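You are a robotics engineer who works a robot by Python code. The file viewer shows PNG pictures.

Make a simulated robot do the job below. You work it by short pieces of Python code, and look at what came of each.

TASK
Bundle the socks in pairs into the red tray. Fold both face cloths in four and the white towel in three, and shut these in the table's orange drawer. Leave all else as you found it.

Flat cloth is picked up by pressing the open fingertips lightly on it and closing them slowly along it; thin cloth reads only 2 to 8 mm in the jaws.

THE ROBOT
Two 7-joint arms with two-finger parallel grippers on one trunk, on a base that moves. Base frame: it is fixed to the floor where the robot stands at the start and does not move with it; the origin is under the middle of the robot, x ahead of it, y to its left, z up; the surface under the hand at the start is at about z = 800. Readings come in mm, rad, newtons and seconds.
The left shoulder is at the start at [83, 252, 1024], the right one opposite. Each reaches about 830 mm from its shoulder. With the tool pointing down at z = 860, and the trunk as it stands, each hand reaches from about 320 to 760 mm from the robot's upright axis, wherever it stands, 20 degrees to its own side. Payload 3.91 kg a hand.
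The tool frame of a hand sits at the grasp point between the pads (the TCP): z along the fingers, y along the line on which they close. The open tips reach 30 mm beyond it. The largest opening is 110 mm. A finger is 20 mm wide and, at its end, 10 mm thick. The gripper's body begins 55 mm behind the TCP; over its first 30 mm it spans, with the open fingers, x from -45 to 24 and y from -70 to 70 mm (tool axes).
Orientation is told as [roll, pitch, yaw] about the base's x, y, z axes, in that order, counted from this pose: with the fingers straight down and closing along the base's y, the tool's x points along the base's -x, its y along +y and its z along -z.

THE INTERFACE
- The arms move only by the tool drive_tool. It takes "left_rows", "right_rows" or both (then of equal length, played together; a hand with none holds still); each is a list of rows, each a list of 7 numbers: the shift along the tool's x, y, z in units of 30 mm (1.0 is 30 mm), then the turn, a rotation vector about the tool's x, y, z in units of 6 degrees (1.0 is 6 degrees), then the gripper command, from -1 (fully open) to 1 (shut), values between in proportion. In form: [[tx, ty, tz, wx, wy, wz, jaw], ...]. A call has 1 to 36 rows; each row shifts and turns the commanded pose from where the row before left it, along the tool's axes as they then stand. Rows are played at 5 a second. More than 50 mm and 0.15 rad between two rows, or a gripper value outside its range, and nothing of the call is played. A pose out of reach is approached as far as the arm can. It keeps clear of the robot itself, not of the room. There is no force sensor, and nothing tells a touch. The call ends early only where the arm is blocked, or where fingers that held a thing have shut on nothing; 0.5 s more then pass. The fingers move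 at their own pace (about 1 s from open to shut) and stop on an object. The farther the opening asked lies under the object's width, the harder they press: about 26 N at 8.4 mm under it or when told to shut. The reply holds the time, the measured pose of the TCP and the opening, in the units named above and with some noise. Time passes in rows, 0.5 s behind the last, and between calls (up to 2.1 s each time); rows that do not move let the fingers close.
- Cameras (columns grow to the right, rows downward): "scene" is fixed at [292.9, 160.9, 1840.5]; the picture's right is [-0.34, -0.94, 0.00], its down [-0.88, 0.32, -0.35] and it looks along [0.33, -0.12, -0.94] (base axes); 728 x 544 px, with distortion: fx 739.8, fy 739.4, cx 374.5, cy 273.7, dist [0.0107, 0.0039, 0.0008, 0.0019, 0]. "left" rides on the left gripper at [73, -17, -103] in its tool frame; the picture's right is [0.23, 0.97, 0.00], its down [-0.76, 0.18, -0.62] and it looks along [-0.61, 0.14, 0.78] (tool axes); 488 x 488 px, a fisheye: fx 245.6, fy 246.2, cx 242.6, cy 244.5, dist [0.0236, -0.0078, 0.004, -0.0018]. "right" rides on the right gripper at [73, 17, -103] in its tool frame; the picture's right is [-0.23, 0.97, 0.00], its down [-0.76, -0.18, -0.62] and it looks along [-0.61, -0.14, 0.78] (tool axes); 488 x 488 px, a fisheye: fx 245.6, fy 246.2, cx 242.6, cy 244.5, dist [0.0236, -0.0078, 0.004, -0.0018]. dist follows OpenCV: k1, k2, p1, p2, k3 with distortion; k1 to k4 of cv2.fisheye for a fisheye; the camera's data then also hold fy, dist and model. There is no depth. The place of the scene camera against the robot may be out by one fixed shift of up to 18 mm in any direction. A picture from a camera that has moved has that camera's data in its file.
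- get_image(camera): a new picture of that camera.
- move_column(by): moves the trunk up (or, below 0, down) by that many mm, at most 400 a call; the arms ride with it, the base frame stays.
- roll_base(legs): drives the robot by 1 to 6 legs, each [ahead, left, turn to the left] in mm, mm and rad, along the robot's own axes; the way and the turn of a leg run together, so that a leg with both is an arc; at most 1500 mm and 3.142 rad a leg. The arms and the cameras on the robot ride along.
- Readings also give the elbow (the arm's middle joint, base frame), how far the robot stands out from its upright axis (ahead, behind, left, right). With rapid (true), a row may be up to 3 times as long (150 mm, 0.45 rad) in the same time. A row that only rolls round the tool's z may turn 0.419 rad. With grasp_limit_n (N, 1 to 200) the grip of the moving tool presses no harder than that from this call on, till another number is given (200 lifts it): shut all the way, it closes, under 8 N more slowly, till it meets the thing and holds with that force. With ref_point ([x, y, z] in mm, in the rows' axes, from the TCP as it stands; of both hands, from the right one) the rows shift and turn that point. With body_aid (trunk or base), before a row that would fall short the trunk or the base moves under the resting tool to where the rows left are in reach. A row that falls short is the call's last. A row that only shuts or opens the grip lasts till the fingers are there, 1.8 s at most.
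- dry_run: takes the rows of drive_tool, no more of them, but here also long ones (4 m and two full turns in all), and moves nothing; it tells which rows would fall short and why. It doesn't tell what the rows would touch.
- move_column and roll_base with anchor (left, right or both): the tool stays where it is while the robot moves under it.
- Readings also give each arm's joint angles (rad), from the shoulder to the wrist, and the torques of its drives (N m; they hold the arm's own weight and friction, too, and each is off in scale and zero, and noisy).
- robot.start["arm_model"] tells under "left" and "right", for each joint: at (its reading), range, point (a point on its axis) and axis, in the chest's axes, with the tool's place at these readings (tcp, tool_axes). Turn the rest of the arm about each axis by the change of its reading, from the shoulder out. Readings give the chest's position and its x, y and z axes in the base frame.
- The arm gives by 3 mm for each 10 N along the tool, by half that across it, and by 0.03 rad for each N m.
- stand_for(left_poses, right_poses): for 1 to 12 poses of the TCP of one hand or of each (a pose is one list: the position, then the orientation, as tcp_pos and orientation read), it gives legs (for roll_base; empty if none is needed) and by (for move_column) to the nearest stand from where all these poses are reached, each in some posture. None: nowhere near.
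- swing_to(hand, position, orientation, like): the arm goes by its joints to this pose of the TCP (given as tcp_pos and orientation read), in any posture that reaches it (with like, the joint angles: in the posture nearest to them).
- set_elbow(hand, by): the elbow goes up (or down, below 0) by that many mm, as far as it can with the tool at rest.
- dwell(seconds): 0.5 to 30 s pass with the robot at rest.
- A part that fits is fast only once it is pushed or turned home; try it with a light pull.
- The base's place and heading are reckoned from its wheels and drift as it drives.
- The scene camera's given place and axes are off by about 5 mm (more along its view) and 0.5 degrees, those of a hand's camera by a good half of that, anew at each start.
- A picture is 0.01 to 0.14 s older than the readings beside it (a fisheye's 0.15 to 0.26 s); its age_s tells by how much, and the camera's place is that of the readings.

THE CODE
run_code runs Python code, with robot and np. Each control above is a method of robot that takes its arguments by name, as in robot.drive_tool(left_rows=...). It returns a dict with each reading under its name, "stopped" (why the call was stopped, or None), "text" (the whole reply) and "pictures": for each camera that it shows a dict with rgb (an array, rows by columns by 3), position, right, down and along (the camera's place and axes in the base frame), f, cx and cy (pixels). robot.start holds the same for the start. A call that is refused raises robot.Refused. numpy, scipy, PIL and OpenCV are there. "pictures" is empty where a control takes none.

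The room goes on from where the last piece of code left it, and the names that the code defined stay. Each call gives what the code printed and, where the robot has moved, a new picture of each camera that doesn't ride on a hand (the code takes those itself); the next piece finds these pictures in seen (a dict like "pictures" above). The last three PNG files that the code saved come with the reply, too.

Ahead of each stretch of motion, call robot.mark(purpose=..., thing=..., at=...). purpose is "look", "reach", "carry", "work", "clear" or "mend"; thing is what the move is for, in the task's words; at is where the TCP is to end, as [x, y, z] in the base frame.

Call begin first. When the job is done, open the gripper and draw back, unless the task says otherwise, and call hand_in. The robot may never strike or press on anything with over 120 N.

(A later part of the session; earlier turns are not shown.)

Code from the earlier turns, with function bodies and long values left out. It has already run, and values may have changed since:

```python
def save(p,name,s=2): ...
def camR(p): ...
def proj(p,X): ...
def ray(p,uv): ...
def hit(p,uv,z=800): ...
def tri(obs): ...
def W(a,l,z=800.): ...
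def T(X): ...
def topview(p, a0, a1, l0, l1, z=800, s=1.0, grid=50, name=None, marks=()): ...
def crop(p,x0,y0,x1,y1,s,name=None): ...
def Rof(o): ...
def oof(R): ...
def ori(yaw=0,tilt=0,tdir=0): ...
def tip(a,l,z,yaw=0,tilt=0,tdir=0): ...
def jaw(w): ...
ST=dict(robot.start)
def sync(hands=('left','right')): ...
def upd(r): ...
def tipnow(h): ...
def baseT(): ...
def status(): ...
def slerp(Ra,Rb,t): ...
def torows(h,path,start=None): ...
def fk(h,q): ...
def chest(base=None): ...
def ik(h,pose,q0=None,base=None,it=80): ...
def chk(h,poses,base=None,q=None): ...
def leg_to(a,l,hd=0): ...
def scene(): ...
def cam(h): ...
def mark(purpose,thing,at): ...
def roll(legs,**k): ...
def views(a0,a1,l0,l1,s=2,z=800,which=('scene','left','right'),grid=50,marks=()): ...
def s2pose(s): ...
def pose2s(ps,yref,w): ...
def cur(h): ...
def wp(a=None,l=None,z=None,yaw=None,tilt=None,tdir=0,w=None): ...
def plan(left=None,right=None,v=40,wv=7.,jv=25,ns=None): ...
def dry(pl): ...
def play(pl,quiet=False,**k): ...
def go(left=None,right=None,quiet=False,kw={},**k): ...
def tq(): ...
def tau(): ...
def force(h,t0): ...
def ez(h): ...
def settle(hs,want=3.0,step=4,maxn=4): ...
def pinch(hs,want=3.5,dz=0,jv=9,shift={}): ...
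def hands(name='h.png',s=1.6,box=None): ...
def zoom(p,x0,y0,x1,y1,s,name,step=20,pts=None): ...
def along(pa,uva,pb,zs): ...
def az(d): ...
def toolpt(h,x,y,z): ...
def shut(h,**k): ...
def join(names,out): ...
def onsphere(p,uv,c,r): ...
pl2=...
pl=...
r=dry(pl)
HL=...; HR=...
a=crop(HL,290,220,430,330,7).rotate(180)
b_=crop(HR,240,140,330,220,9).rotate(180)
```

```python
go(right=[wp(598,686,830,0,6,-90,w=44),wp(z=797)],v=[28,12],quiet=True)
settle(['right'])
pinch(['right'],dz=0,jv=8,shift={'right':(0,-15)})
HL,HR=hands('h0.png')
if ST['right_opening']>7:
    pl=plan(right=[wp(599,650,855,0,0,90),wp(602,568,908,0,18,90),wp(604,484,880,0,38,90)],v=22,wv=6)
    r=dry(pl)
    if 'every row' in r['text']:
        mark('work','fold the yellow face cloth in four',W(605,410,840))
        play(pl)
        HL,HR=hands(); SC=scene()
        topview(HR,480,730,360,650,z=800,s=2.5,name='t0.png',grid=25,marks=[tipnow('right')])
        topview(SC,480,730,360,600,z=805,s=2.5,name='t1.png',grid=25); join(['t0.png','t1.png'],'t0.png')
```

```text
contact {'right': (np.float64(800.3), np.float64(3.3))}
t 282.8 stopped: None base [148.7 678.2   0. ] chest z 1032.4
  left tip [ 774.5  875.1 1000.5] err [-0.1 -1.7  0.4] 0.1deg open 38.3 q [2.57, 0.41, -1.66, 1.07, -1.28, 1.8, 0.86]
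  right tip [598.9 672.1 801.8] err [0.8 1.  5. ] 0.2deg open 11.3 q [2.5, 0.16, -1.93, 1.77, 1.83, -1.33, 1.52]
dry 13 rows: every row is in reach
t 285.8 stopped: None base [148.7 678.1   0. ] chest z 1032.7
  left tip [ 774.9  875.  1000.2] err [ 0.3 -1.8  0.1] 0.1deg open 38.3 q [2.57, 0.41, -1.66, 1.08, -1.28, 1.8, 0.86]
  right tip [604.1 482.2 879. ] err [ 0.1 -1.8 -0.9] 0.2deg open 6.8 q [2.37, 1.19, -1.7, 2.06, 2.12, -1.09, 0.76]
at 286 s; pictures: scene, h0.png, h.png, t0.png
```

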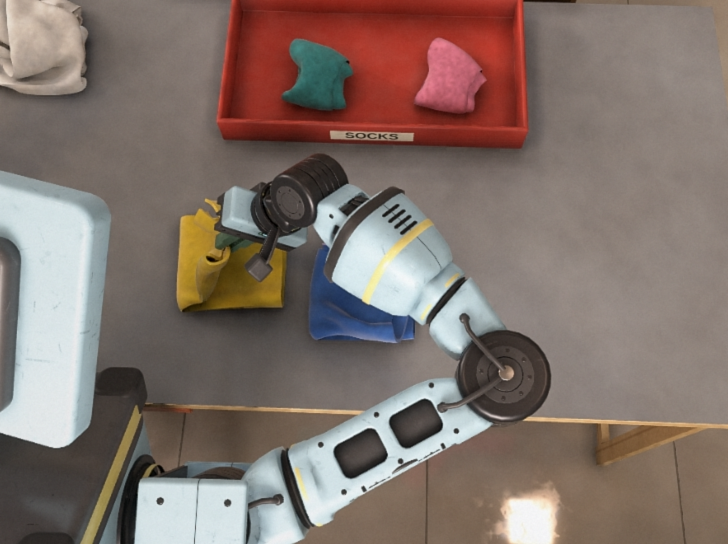

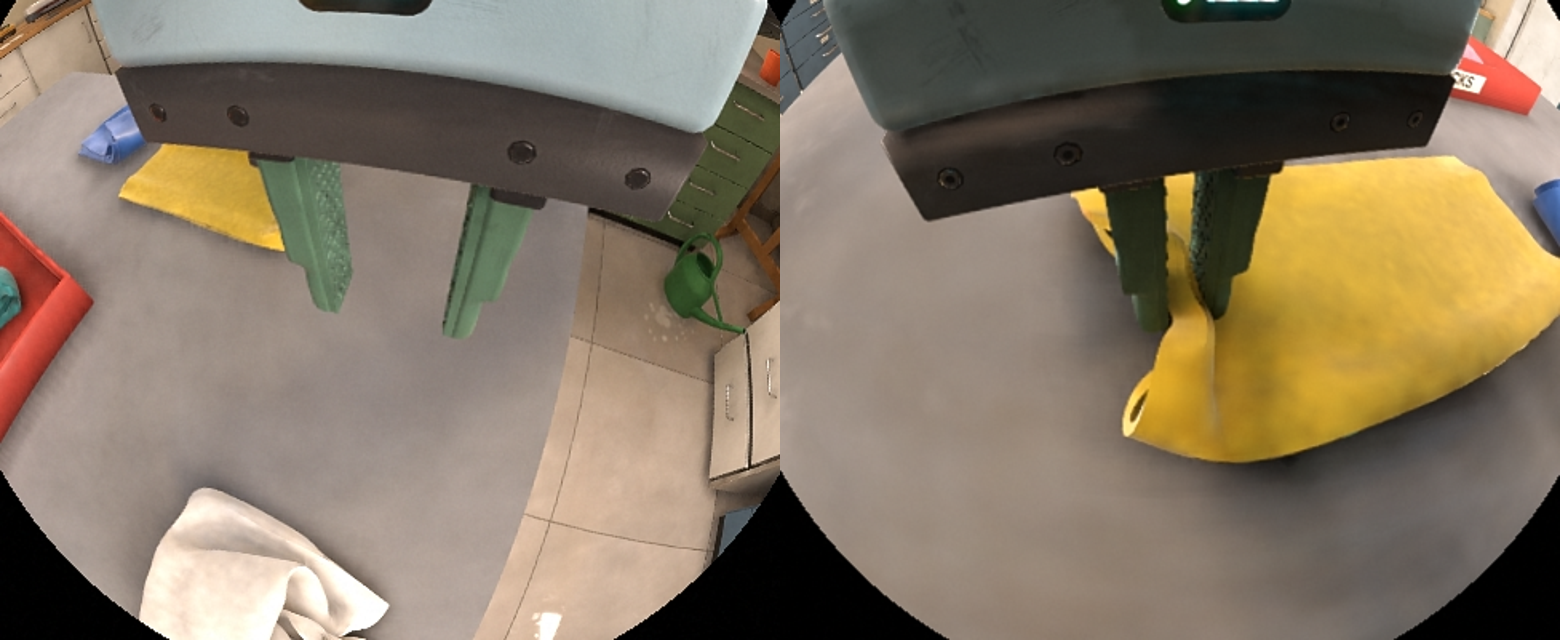

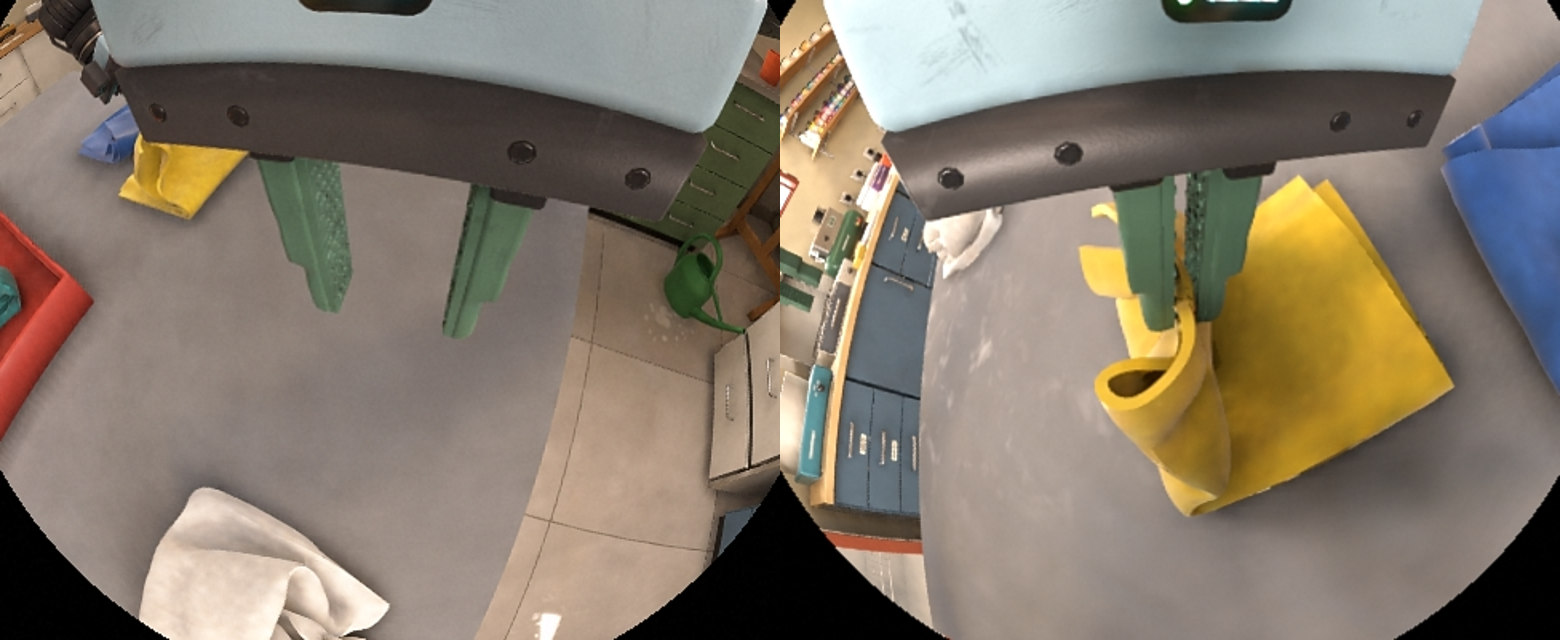

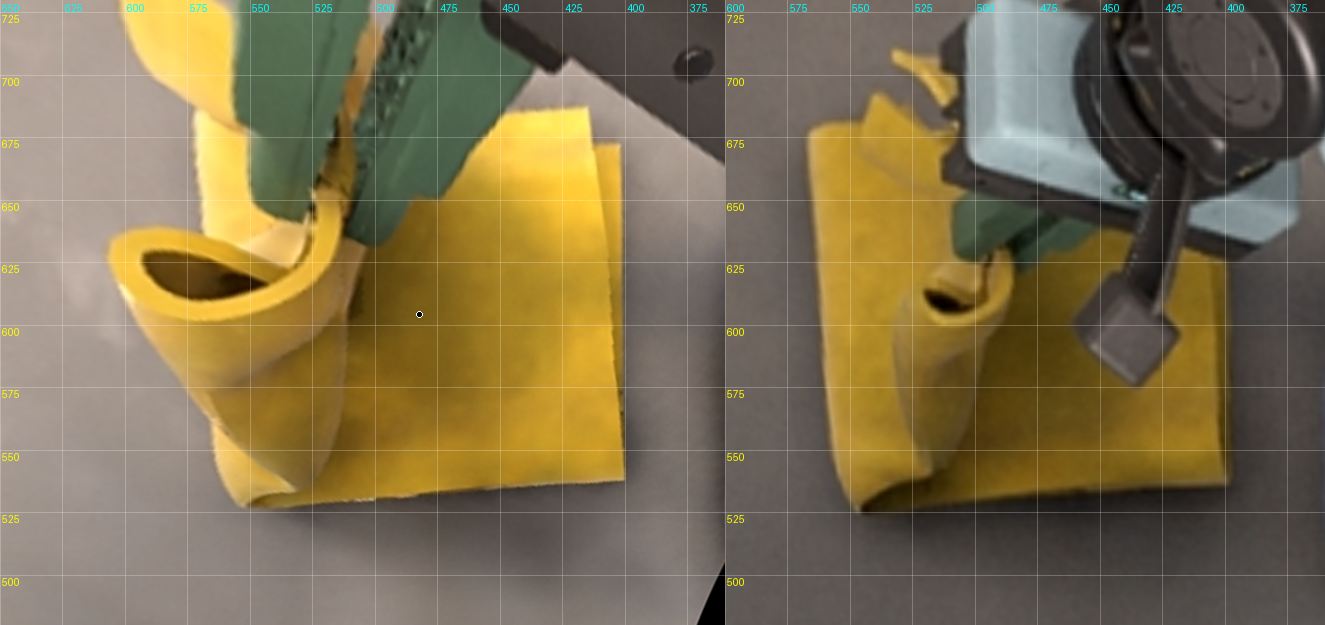

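```python
pl=plan(right=[wp(604,448,852,0,52,90),wp(604,430,822,0,62,90)],v=16,wv=6)
r=dry(pl)
if 'every row' in r['text']: play(pl)
HL,HR=hands(); SC=scene()
topview(SC,480,730,360,600,z=815,s=3,name='t0.png',grid=25);
```

```text
dry 6 rows: every row is in reach
t 288.0 stopped: None base [148.7 678.1   0. ] chest z 1032.7
  left tip [ 774.8  874.8 1000.5] err [ 0.2 -2.   0.4] 0.1deg open 38.3 q [2.57, 0.41, -1.66, 1.08, -1.28, 1.8, 0.86]
  right tip [604.8 428.2 821.6] err [ 0.6 -1.8 -0.5] 0.4deg open 6.2 q [2.0, 1.36, -1.67, 1.87, 2.6, -0.99, 0.02]
at 288 s; pictures: scene, h.png, t0.png
```

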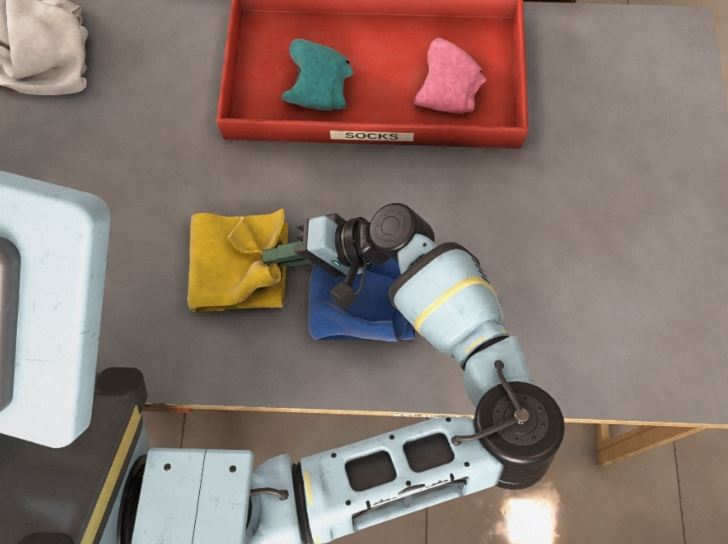

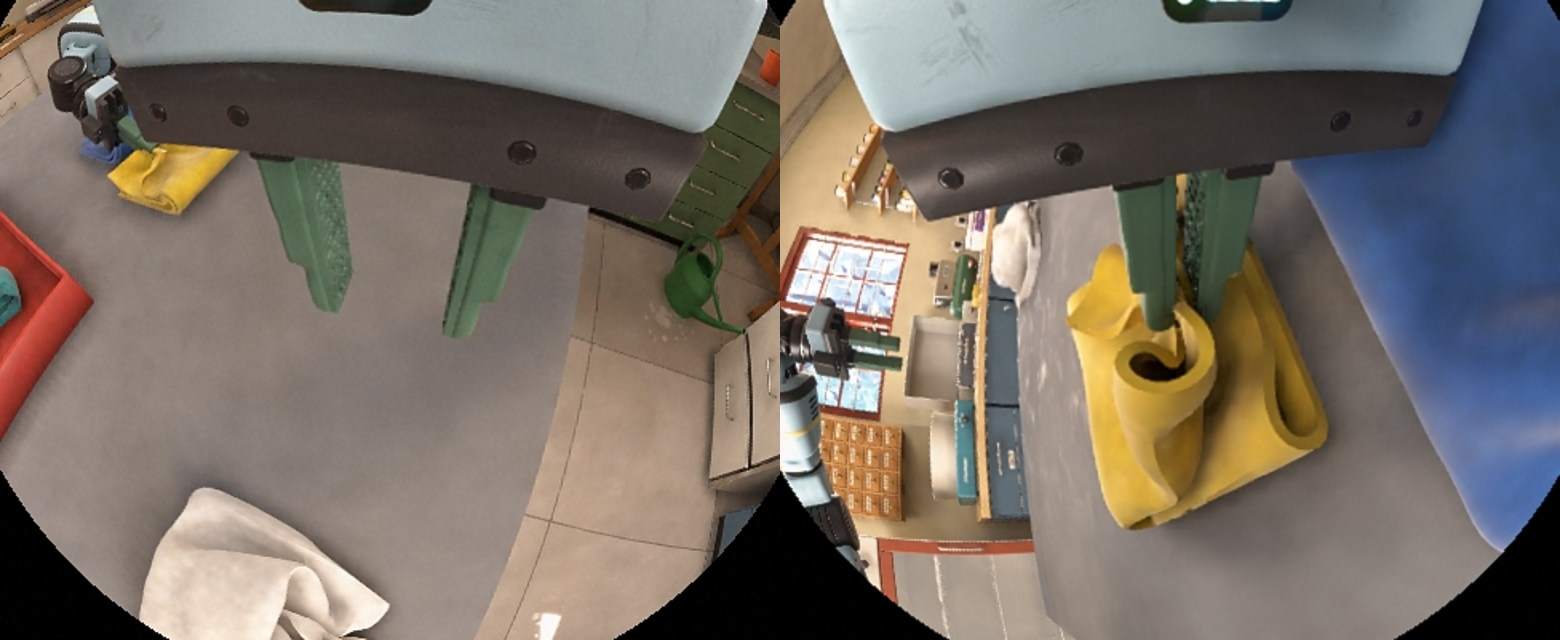

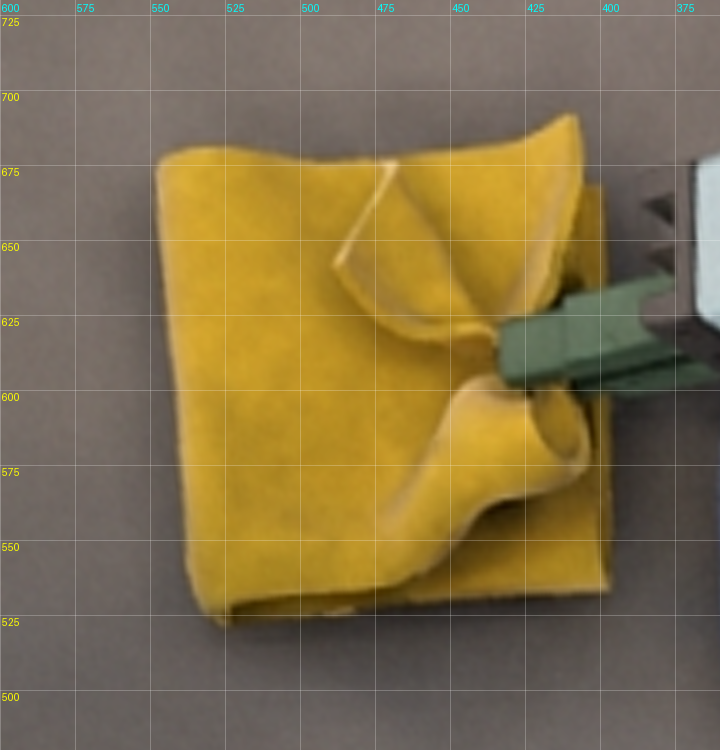

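```python
mark('clear','yellow face cloth',W(620,440,965))
go(right=[wp(604,431,830,w=28),wp(604,400,866,0,52,90,w=36),wp(620,440,935,0,10,90,w=44)],v=[8,20,32],jv=10)
HL,HR=hands(); SC=scene()
topview(HR,480,730,360,600,z=808,s=3,name='t0.png',grid=25,marks=[tipnow('right')])
topview(SC,480,730,360,600,z=815,s=3,name='t1.png',grid=25); join(['t0.png','t1.png'],'t0.png')
```

```text
t 291.6 stopped: None base [148.7 678.1   0. ] chest z 1031.8
  left tip [ 774.9  874.5 1000.2] err [ 0.3 -2.3  0.1] 0.1deg open 38.3 q [2.57, 0.41, -1.66, 1.07, -1.28, 1.8, 0.86]
  right tip [620.2 438.8 933.8] err [ 0.2 -1.4 -1.2] 0.4deg open 44.0 q [2.57, 1.0, -1.65, 1.95, 1.96, -1.57, 0.98]
at 292 s; pictures: scene, h.png, t0.png
```

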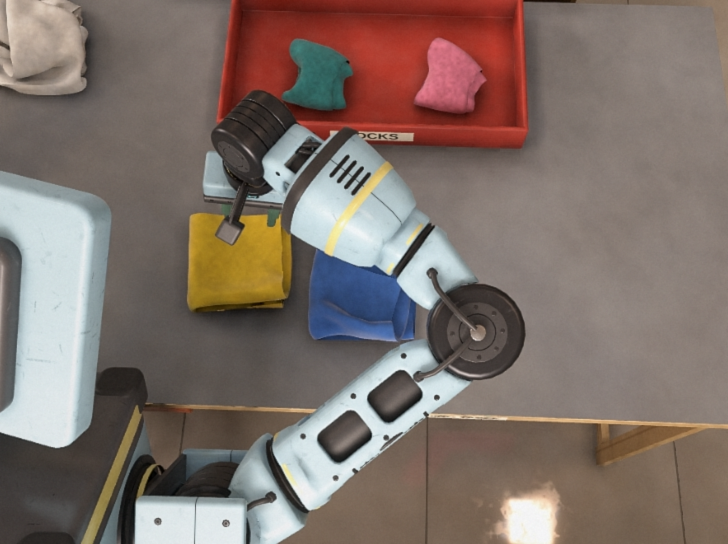

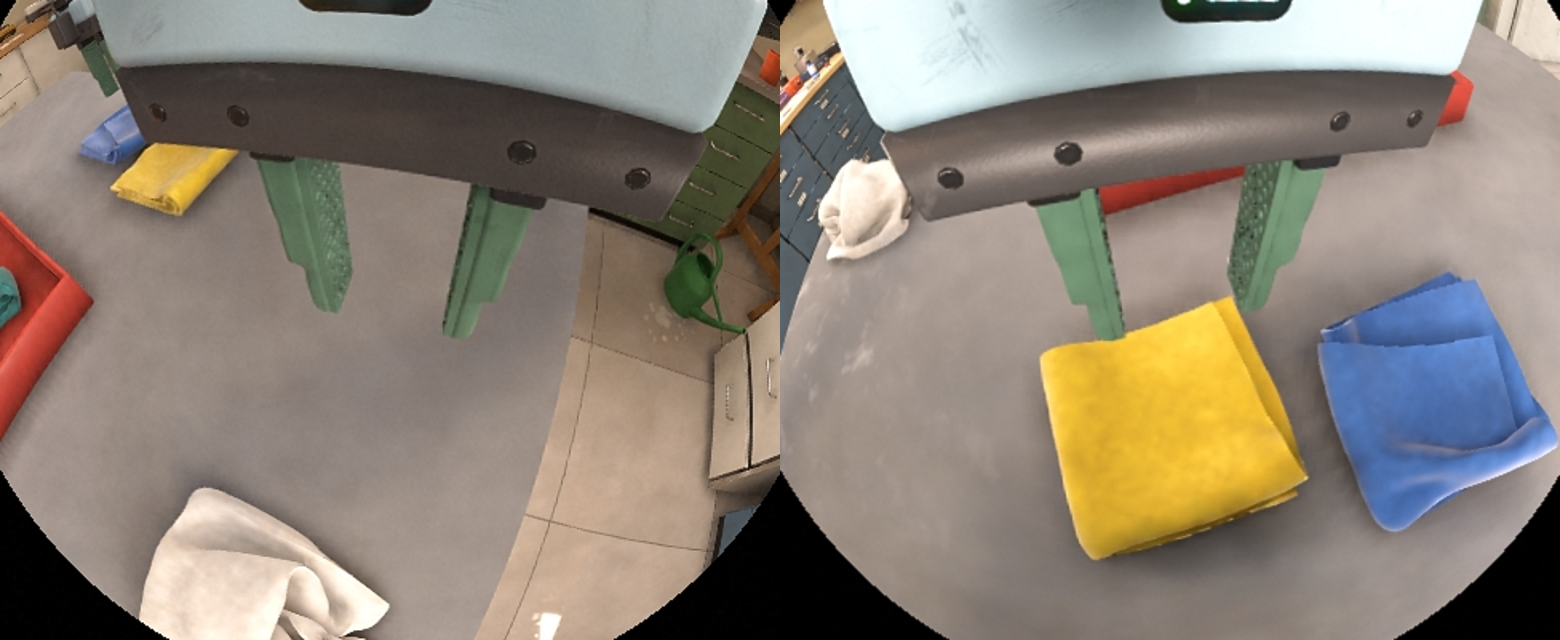

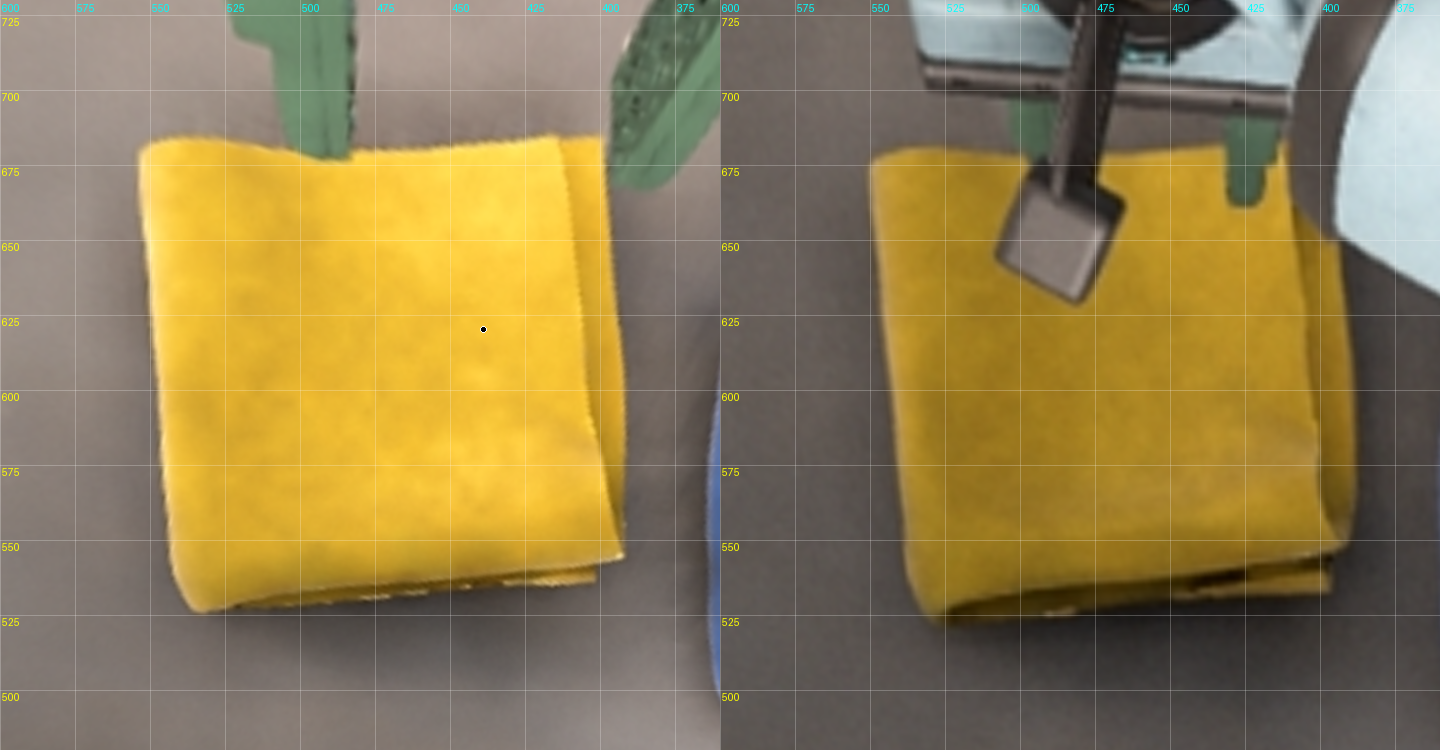

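```python
topview(HL,840,1140,720,1020,z=812,s=2.6,name='t0.png',grid=25)
topview(SC,840,1140,720,1020,z=812,s=2.6,name='t1.png',grid=25); join(['t0.png','t1.png'],'t0.png')
a=crop(HL,220,0,420,110,6).rotate(180); a.save('t1.png')
crop(HR,390,235,475,310,9).rotate(180).save('t2.png')
```

```text
at 292 s; pictures: t0.png, t1.png, t2.png
```

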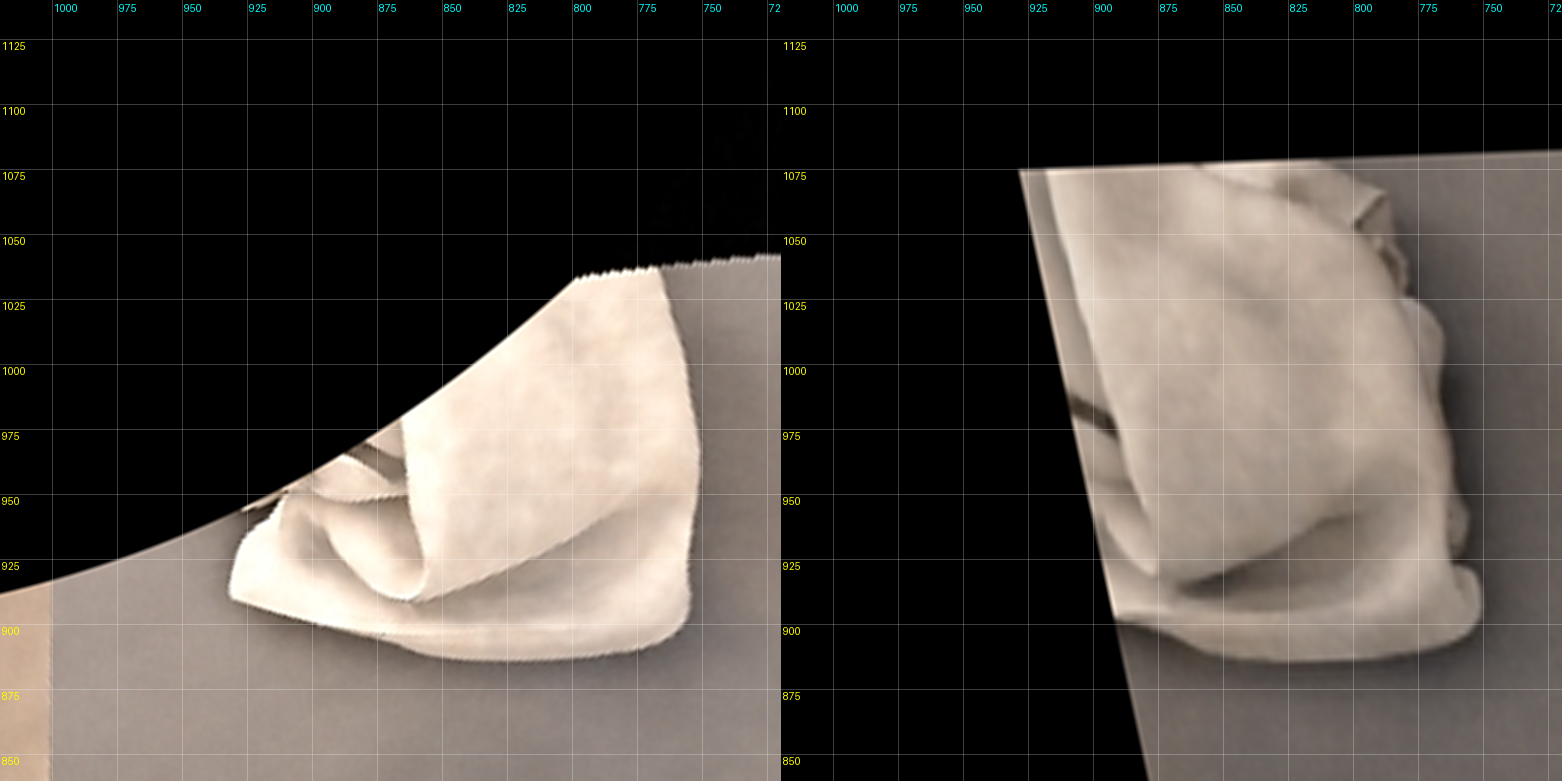

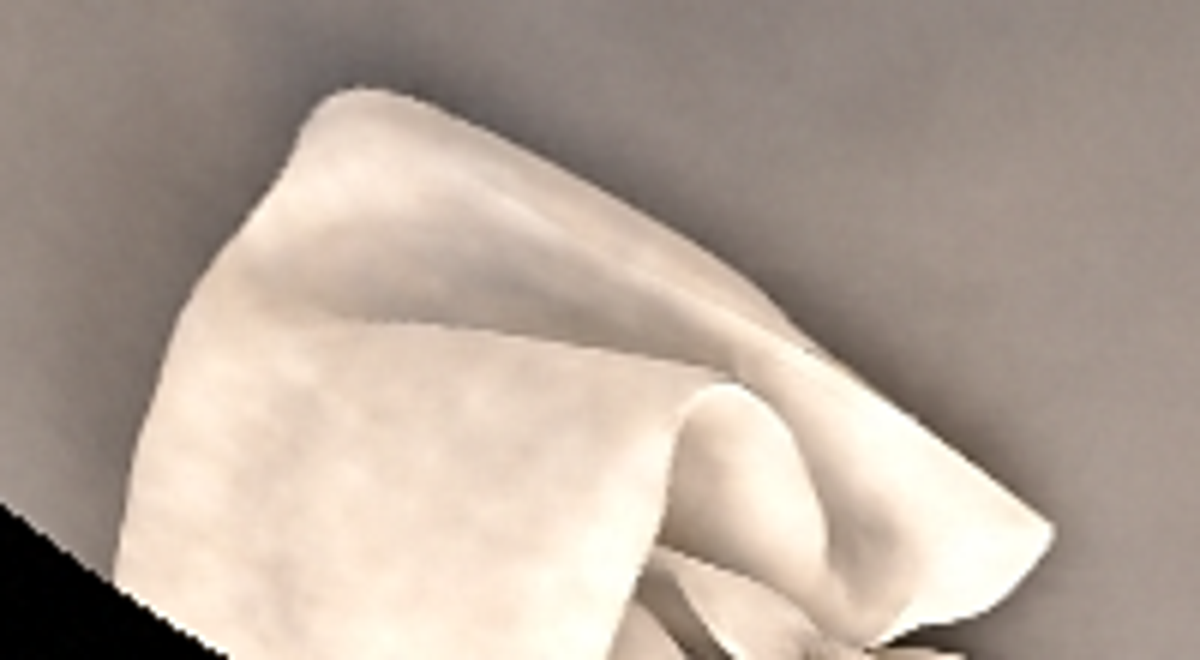

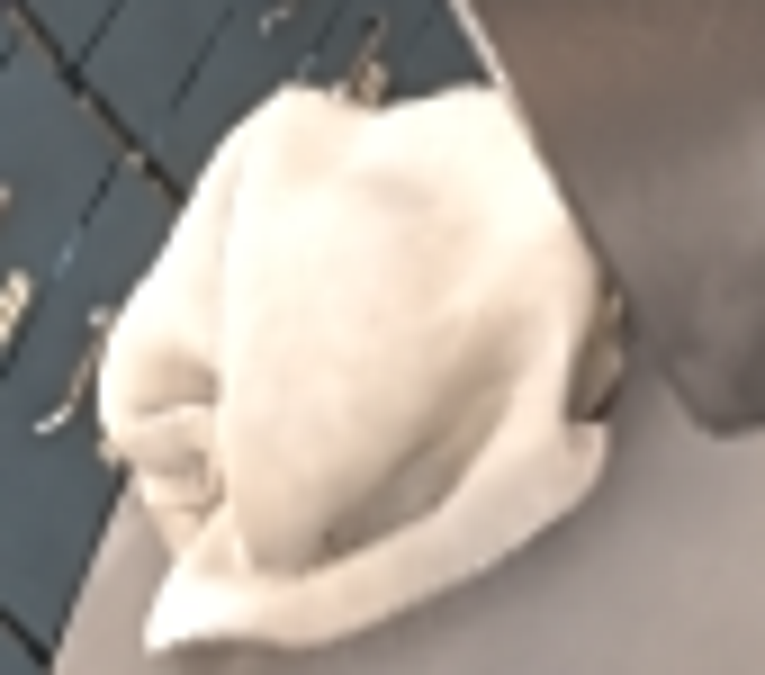

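```python
sync()
pl=plan(left=[wp(850,915,950,160,16,0,w=44),wp(900,935,885,135,27,-5,w=44)],v=[32,24])
r=dry(pl)
if 'every row' in r['text']:
    mark('reach','end of the white towel',W(905,922,828))
    play(pl)
    HL=cam('left'); VT=[HL]
    crop(HL,20,0,400,260,3.6).rotate(180).save('t1.png')
    topview(HL,840,1140,720,1020,z=812,s=3.3,name='t0.png',grid=25,marks=[tipnow('left')])
```

```text
dry 9 rows: every row is in reach
t 293.9 stopped: None base [148.7 678.1   0. ] chest z 1031.8
  left tip [900.  935.2 885. ] err [ 0.   0.1 -0. ] 0.1deg open 44.3 q [2.34, 0.56, -1.68, 1.14, -1.67, 1.2, -0.17]
  right tip [620.3 439.  934. ] err [0.  0.2 0.2] 0.0deg open 44.0 q [2.57, 1.0, -1.65, 1.95, 1.96, -1.57, 0.98]
at 294 s; pictures: scene, t1.png, t0.png
```

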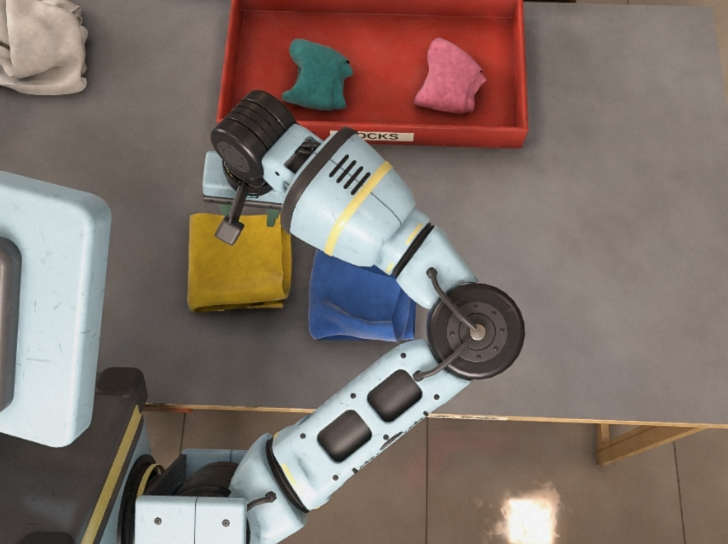

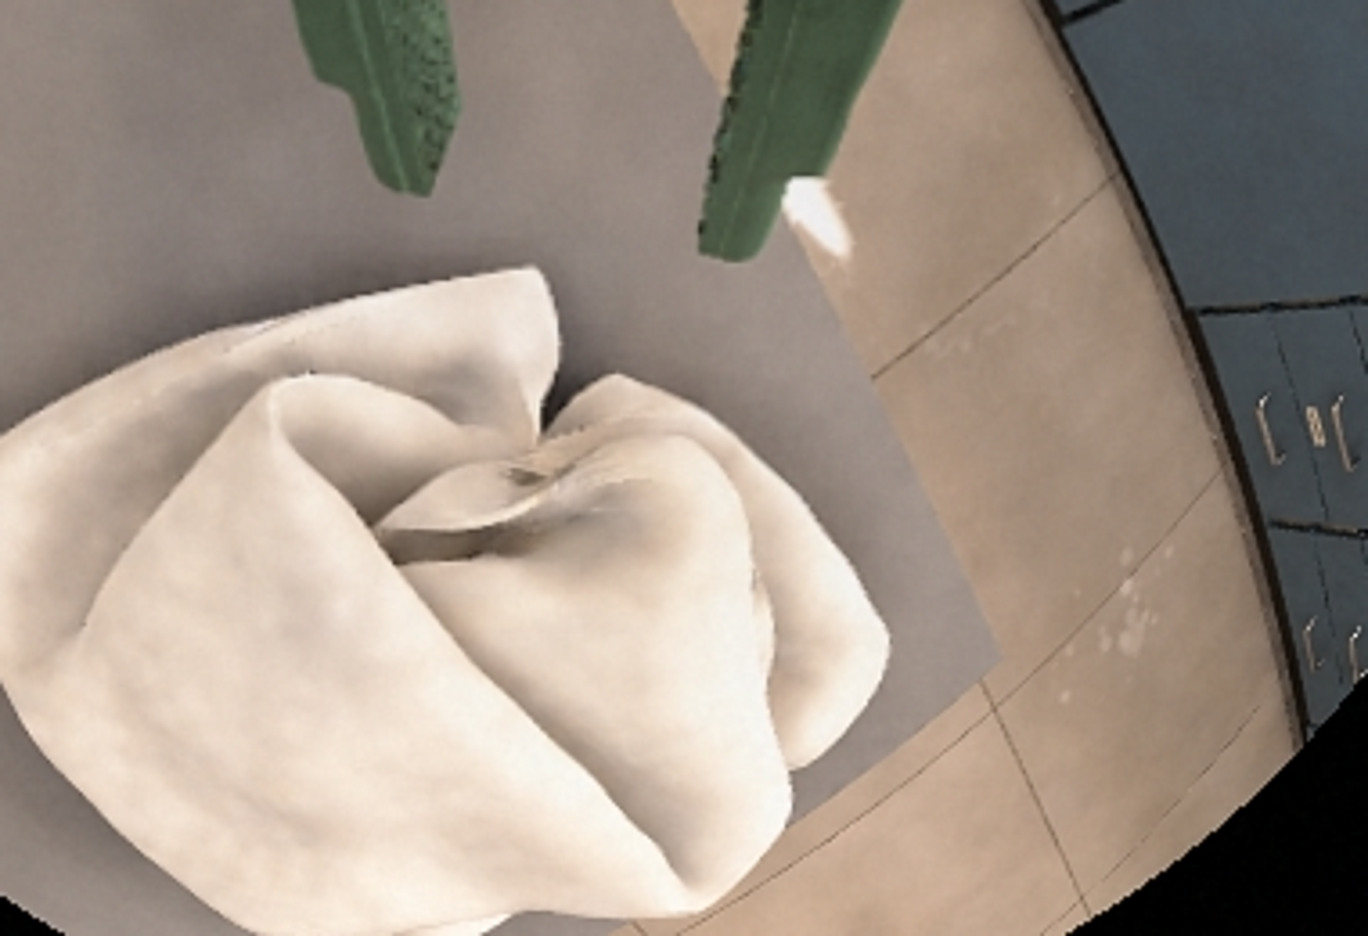

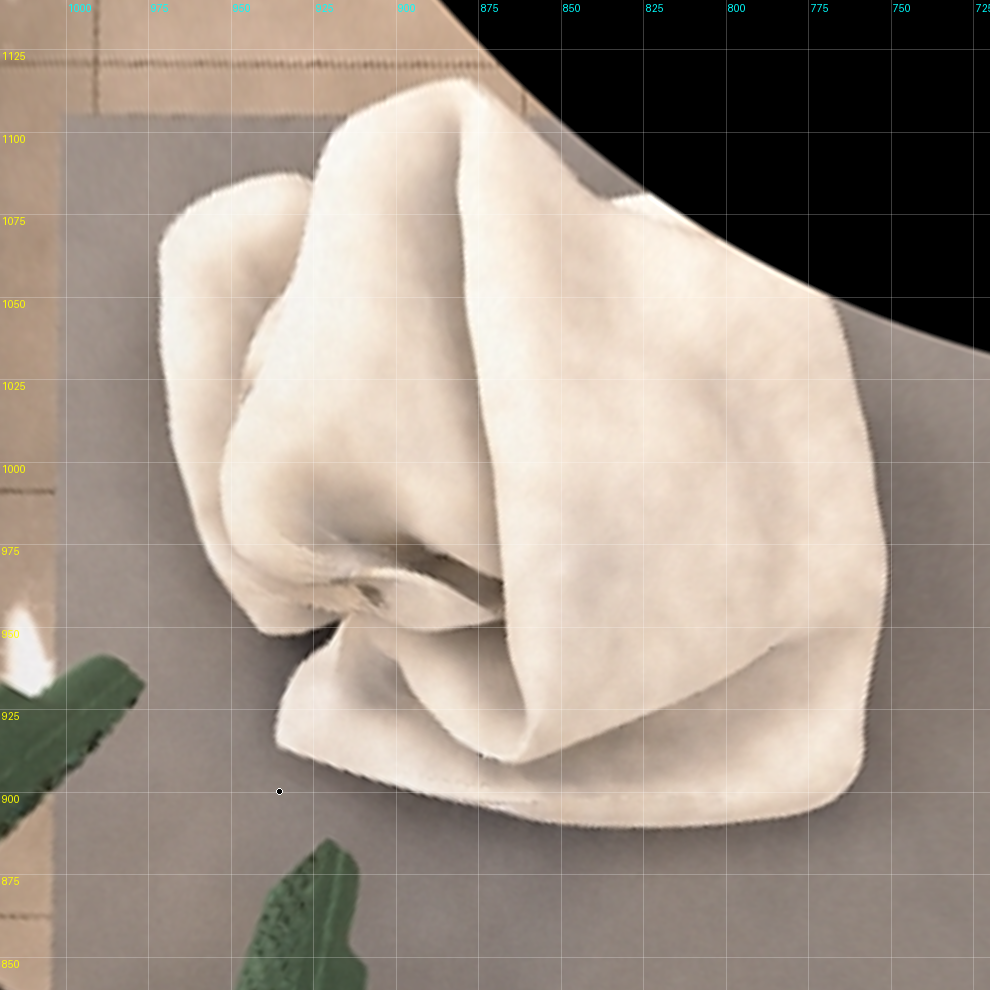

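```python
pl=plan(left=[wp(905,927,845,135,27,-5,w=60),wp(917,922,814)],v=[20,12])
r=dry(pl)
if 'every row' in r['text']:
    play(pl,quiet=True); settle(['left'],want=2.5,step=4,maxn=2)
    pinch(['left'],want=2,dz=5,jv=12)
    HL=cam('left'); crop(HL,110,90,380,300,3).rotate(180).save('t1.png')
```

```text
dry 5 rows: every row is in reach
contact {'left': (np.float64(819.2), np.float64(5.2))}
t 298.3 stopped: None base [148.7 678.1   0. ] chest z 1031.9
  left tip [917.5 922.6 813. ] err [0.4 0.5 0.8] 0.3deg open 4.3 q [2.21, 0.49, -1.7, 1.04, -1.72, 1.08, -0.17]
  right tip [620.3 439.  934.4] err [0.  0.2 0.6] 0.0deg open 44.0 q [2.57, 1.0, -1.65, 1.95, 1.96, -1.57, 0.98]
at 298 s; pictures: scene, t1.png
```

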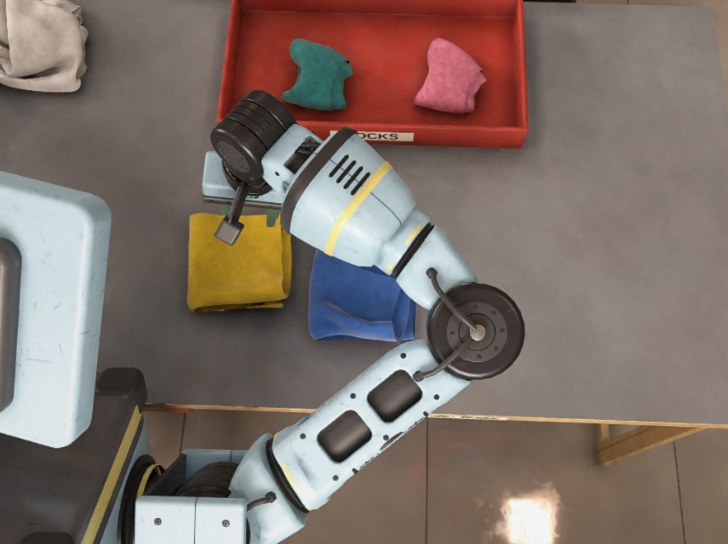

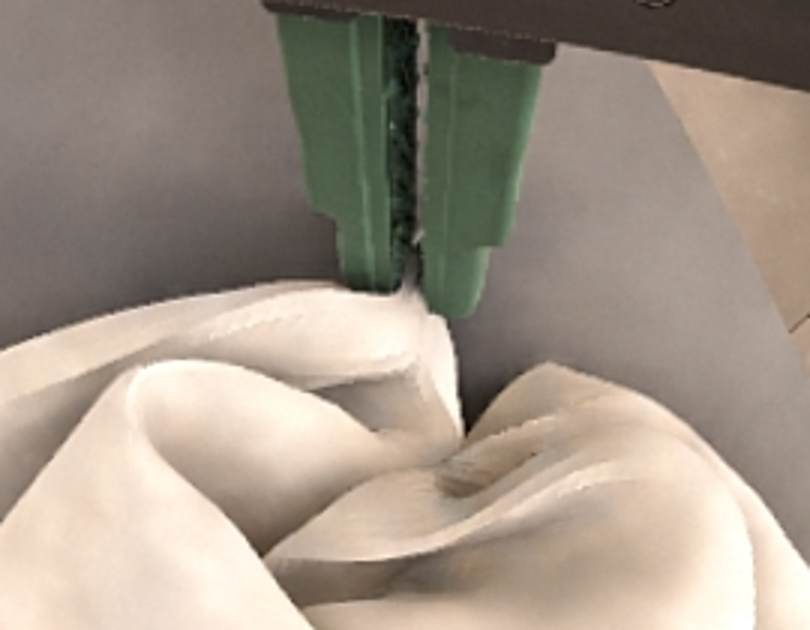

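```python
pl=plan(left=[wp(880,900,880,135,26,-5),wp(790,850,1060,130,22,-10),wp(700,810,1250,125,22,-15)],
        right=[wp(625,445,945,15,18,90),wp(650,480,965,55,48,90),wp(670,510,965,90,72,90,w=50)],v=[25,34,30])
r=dry(pl)
if 'every row' in r['text']:
    mark('carry','white towel, hang it up',pl['left']['path'][-1][0])
    play(pl)
    HL,HR=hands()
```

```text
dry 18 rows: every row is in reach
t 302.4 stopped: None base [148.7 678.1   0. ] chest z 1032.6
  left tip [ 699.6  809.9 1249.7] err [-0.3 -0.1 -0.2] 0.2deg open 4.1 q [2.96, 0.3, -1.45, 1.0, -1.27, 1.91, -0.14]
  right tip [670.3 510.6 965. ] err [0.2 0.6 0.1] 0.4deg open 50.0 q [1.93, 1.1, -1.22, 1.76, 2.58, -1.03, -1.18]
at 303 s; pictures: scene, h.png
```

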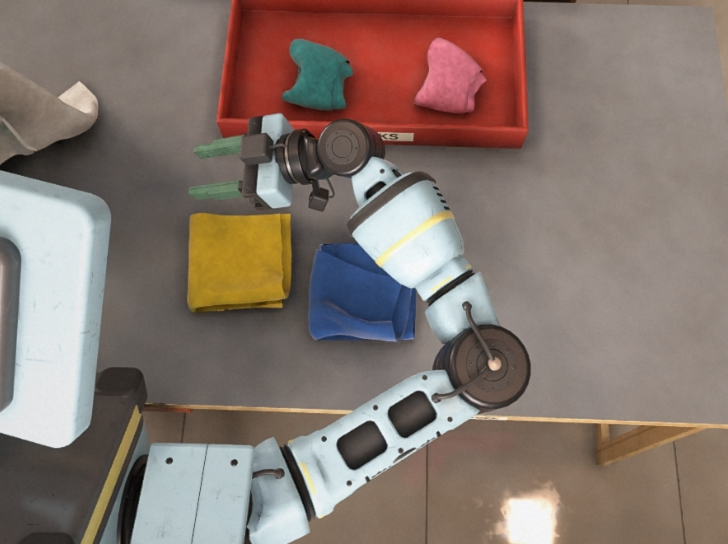

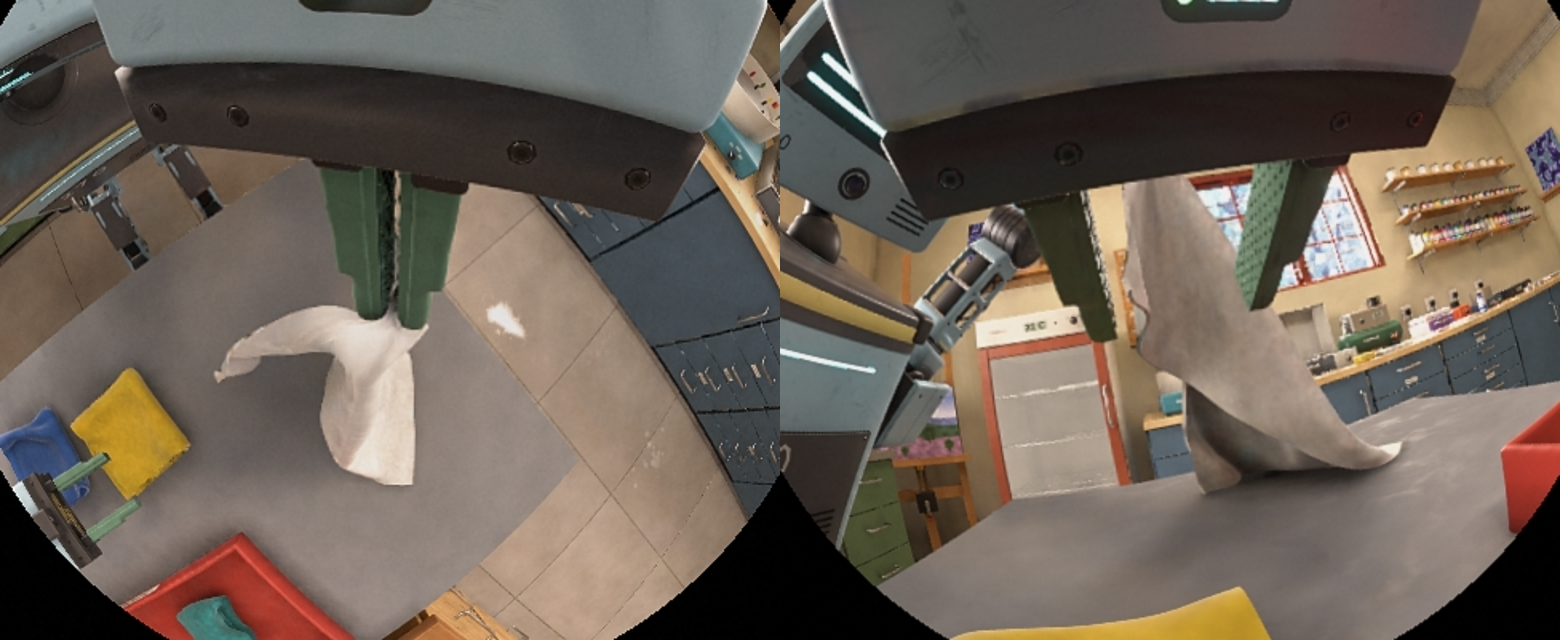

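```python
HL=cam('left');HR=cam('right');SC=scene()
zoom(HL,200,70,370,220,6,'t0.png',step=10); zoom(HR,80,70,290,300,4.6,'t1.png',step=10); zoom(SC,0,50,130,190,6,'t2.png',step=10)
```

```text
at 305 s; pictures: t0.png, t1.png, t2.png
```

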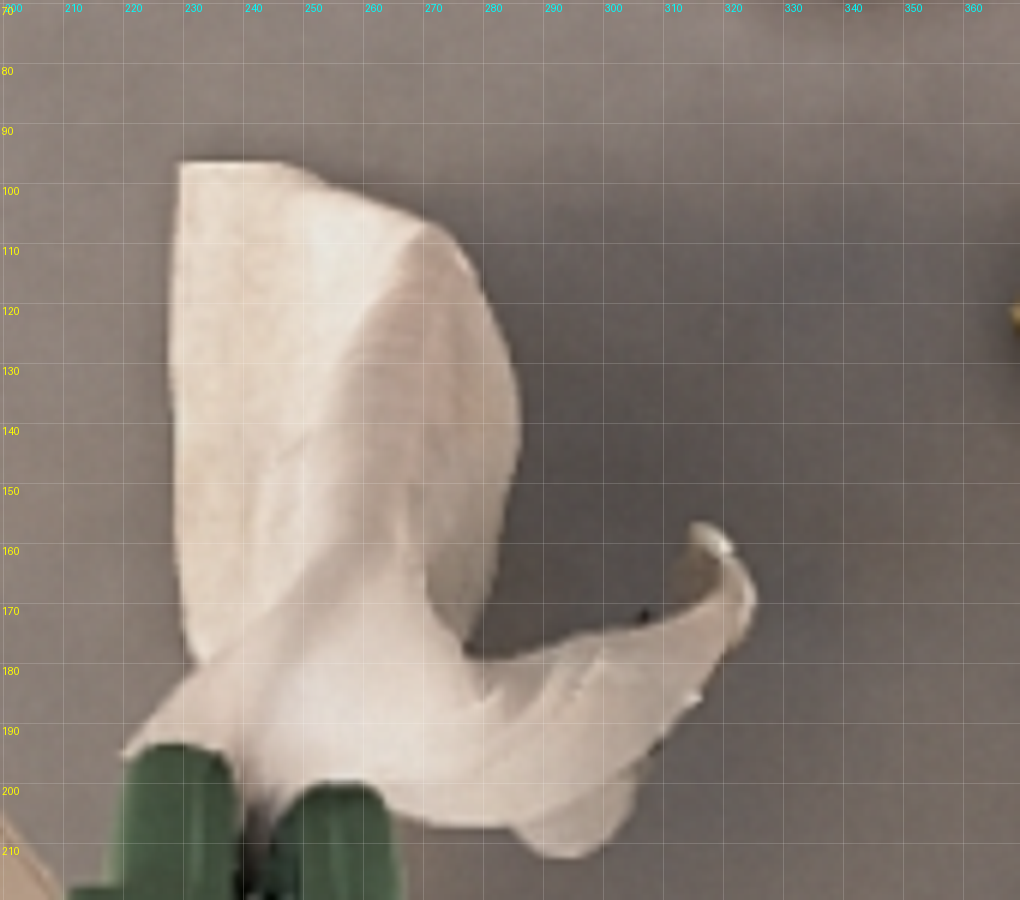

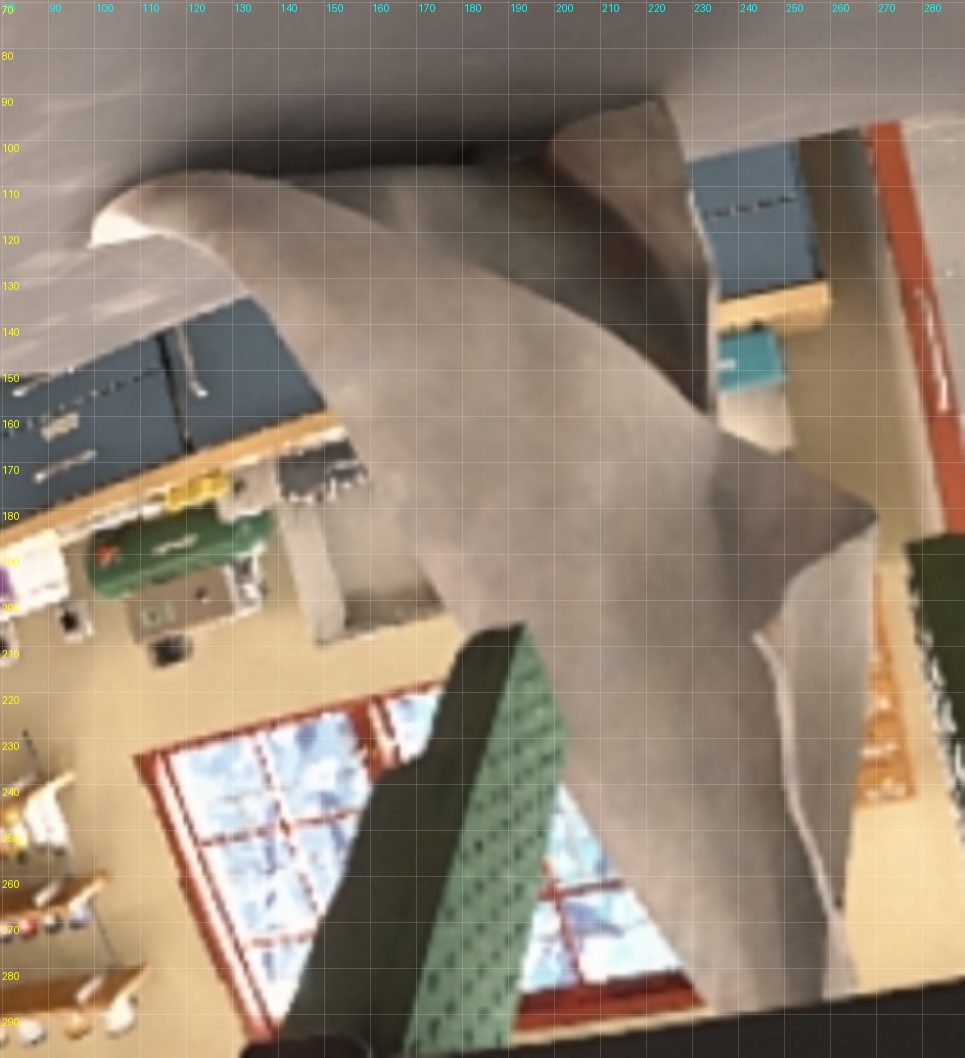

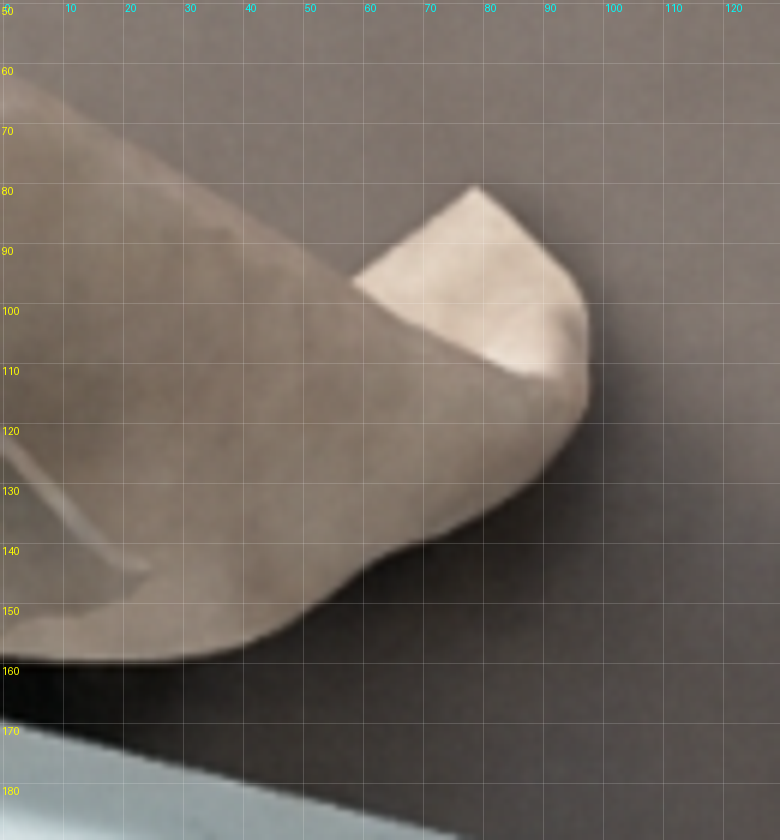

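```python
tp=tipnow('left')
for nm,obs in [('K1',[(HL,(229,96)),(HR,(99,123)),(SC,(78,81))]),('K2',[(HL,(315,157)),(HR,(244,207)),(SC,(24,144))]),('K3',[(HL,(307,172)),(HR,(222,91))]),
               ('bend',[(HL,(305,205)),(HR,(269,181))]),('bend2',[(HL,(295,212)),(HR,(269,181))]),('rim',[(HL,(275,110)),(HR,(125,107)),(SC,(94,123))]),('rim2',[(HL,(284,140)),(HR,(180,125)),(SC,(62,143))])]:
    X,e=tri(obs); print(nm,T(X),e,'dist to grip %.0f'%np.linalg.norm(T(X)-tp))
print(T(hit(HR,[(222,91),(200,100),(183,104)],797)))
print(T(hit(HL,[(229,96),(228,130),(229,160),(245,96)],805)))
```

```text
K1 [924.  769.1 796. ] [2.8, 3.0, 3.2] dist to grip 508
K2 [ 686.5  725.6 1004.1] [5.1, 6.9, 4.5] dist to grip 260
K3 [673.1 743.7 826.2] [15.3, 15.3] dist to grip 429
bend [638.2 789.7 984.8] [9.5, 9.5] dist to grip 273
bend2 [638.6 810.2 986.9] [8.8, 8.8] dist to grip 270
rim [826.6 713.1 814. ] [10.9, 9.5, 10.8] dist to grip 464
rim2 [757.1 740.9 863.9] [13.1, 7.1, 8.3] dist to grip 396
[[697.5 838.7 797. ]
 [746.8 860.9 797. ]
 [780.7 852.7 797. ]]
[[917.9 768.2 805. ]
 [853.8 825.5 805. ]
 [796.  871.5 805. ]
 [891.2 739.8 805. ]]
at 305 s; pictures: none, as the robot has not moved
```

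```python
HL1,HR1=HL,HR
c=np.array([692,727.]); p=c-48*az(120)
pl=plan(right=[wp(715,600,1000,108,74,108,w=52),wp(p[0],p[1],1016,120,76,120,w=50)],v=[30,20])
r=dry(pl)
if 'every row' in r['text']:
    mark('reach','second corner of the white towel',W(692,727,1010))
    play(pl)
HL=cam('left');HR=cam('right');SC=scene()
zoom(HL,200,90,390,230,5,'t0.png',step=10); zoom(HR,150,100,340,300,4.6,'t1.png',step=10)
```

```text
dry 9 rows: every row is in reach
t 309.9 stopped: None base [148.7 678.1   0. ] chest z 1032.1
  left tip [ 699.9  809.6 1249.6] err [ 0.  -0.4 -0.3] 0.2deg open 4.1 q [2.96, 0.3, -1.45, 1.0, -1.28, 1.92, -0.15]
  right tip [ 715.2  686.1 1015.4] err [-0.7  0.7 -0.5] 0.5deg open 50.0 q [2.02, 0.28, -1.02, 0.96, 2.46, -1.6, -1.25]
at 310 s; pictures: scene, t0.png, t1.png
```

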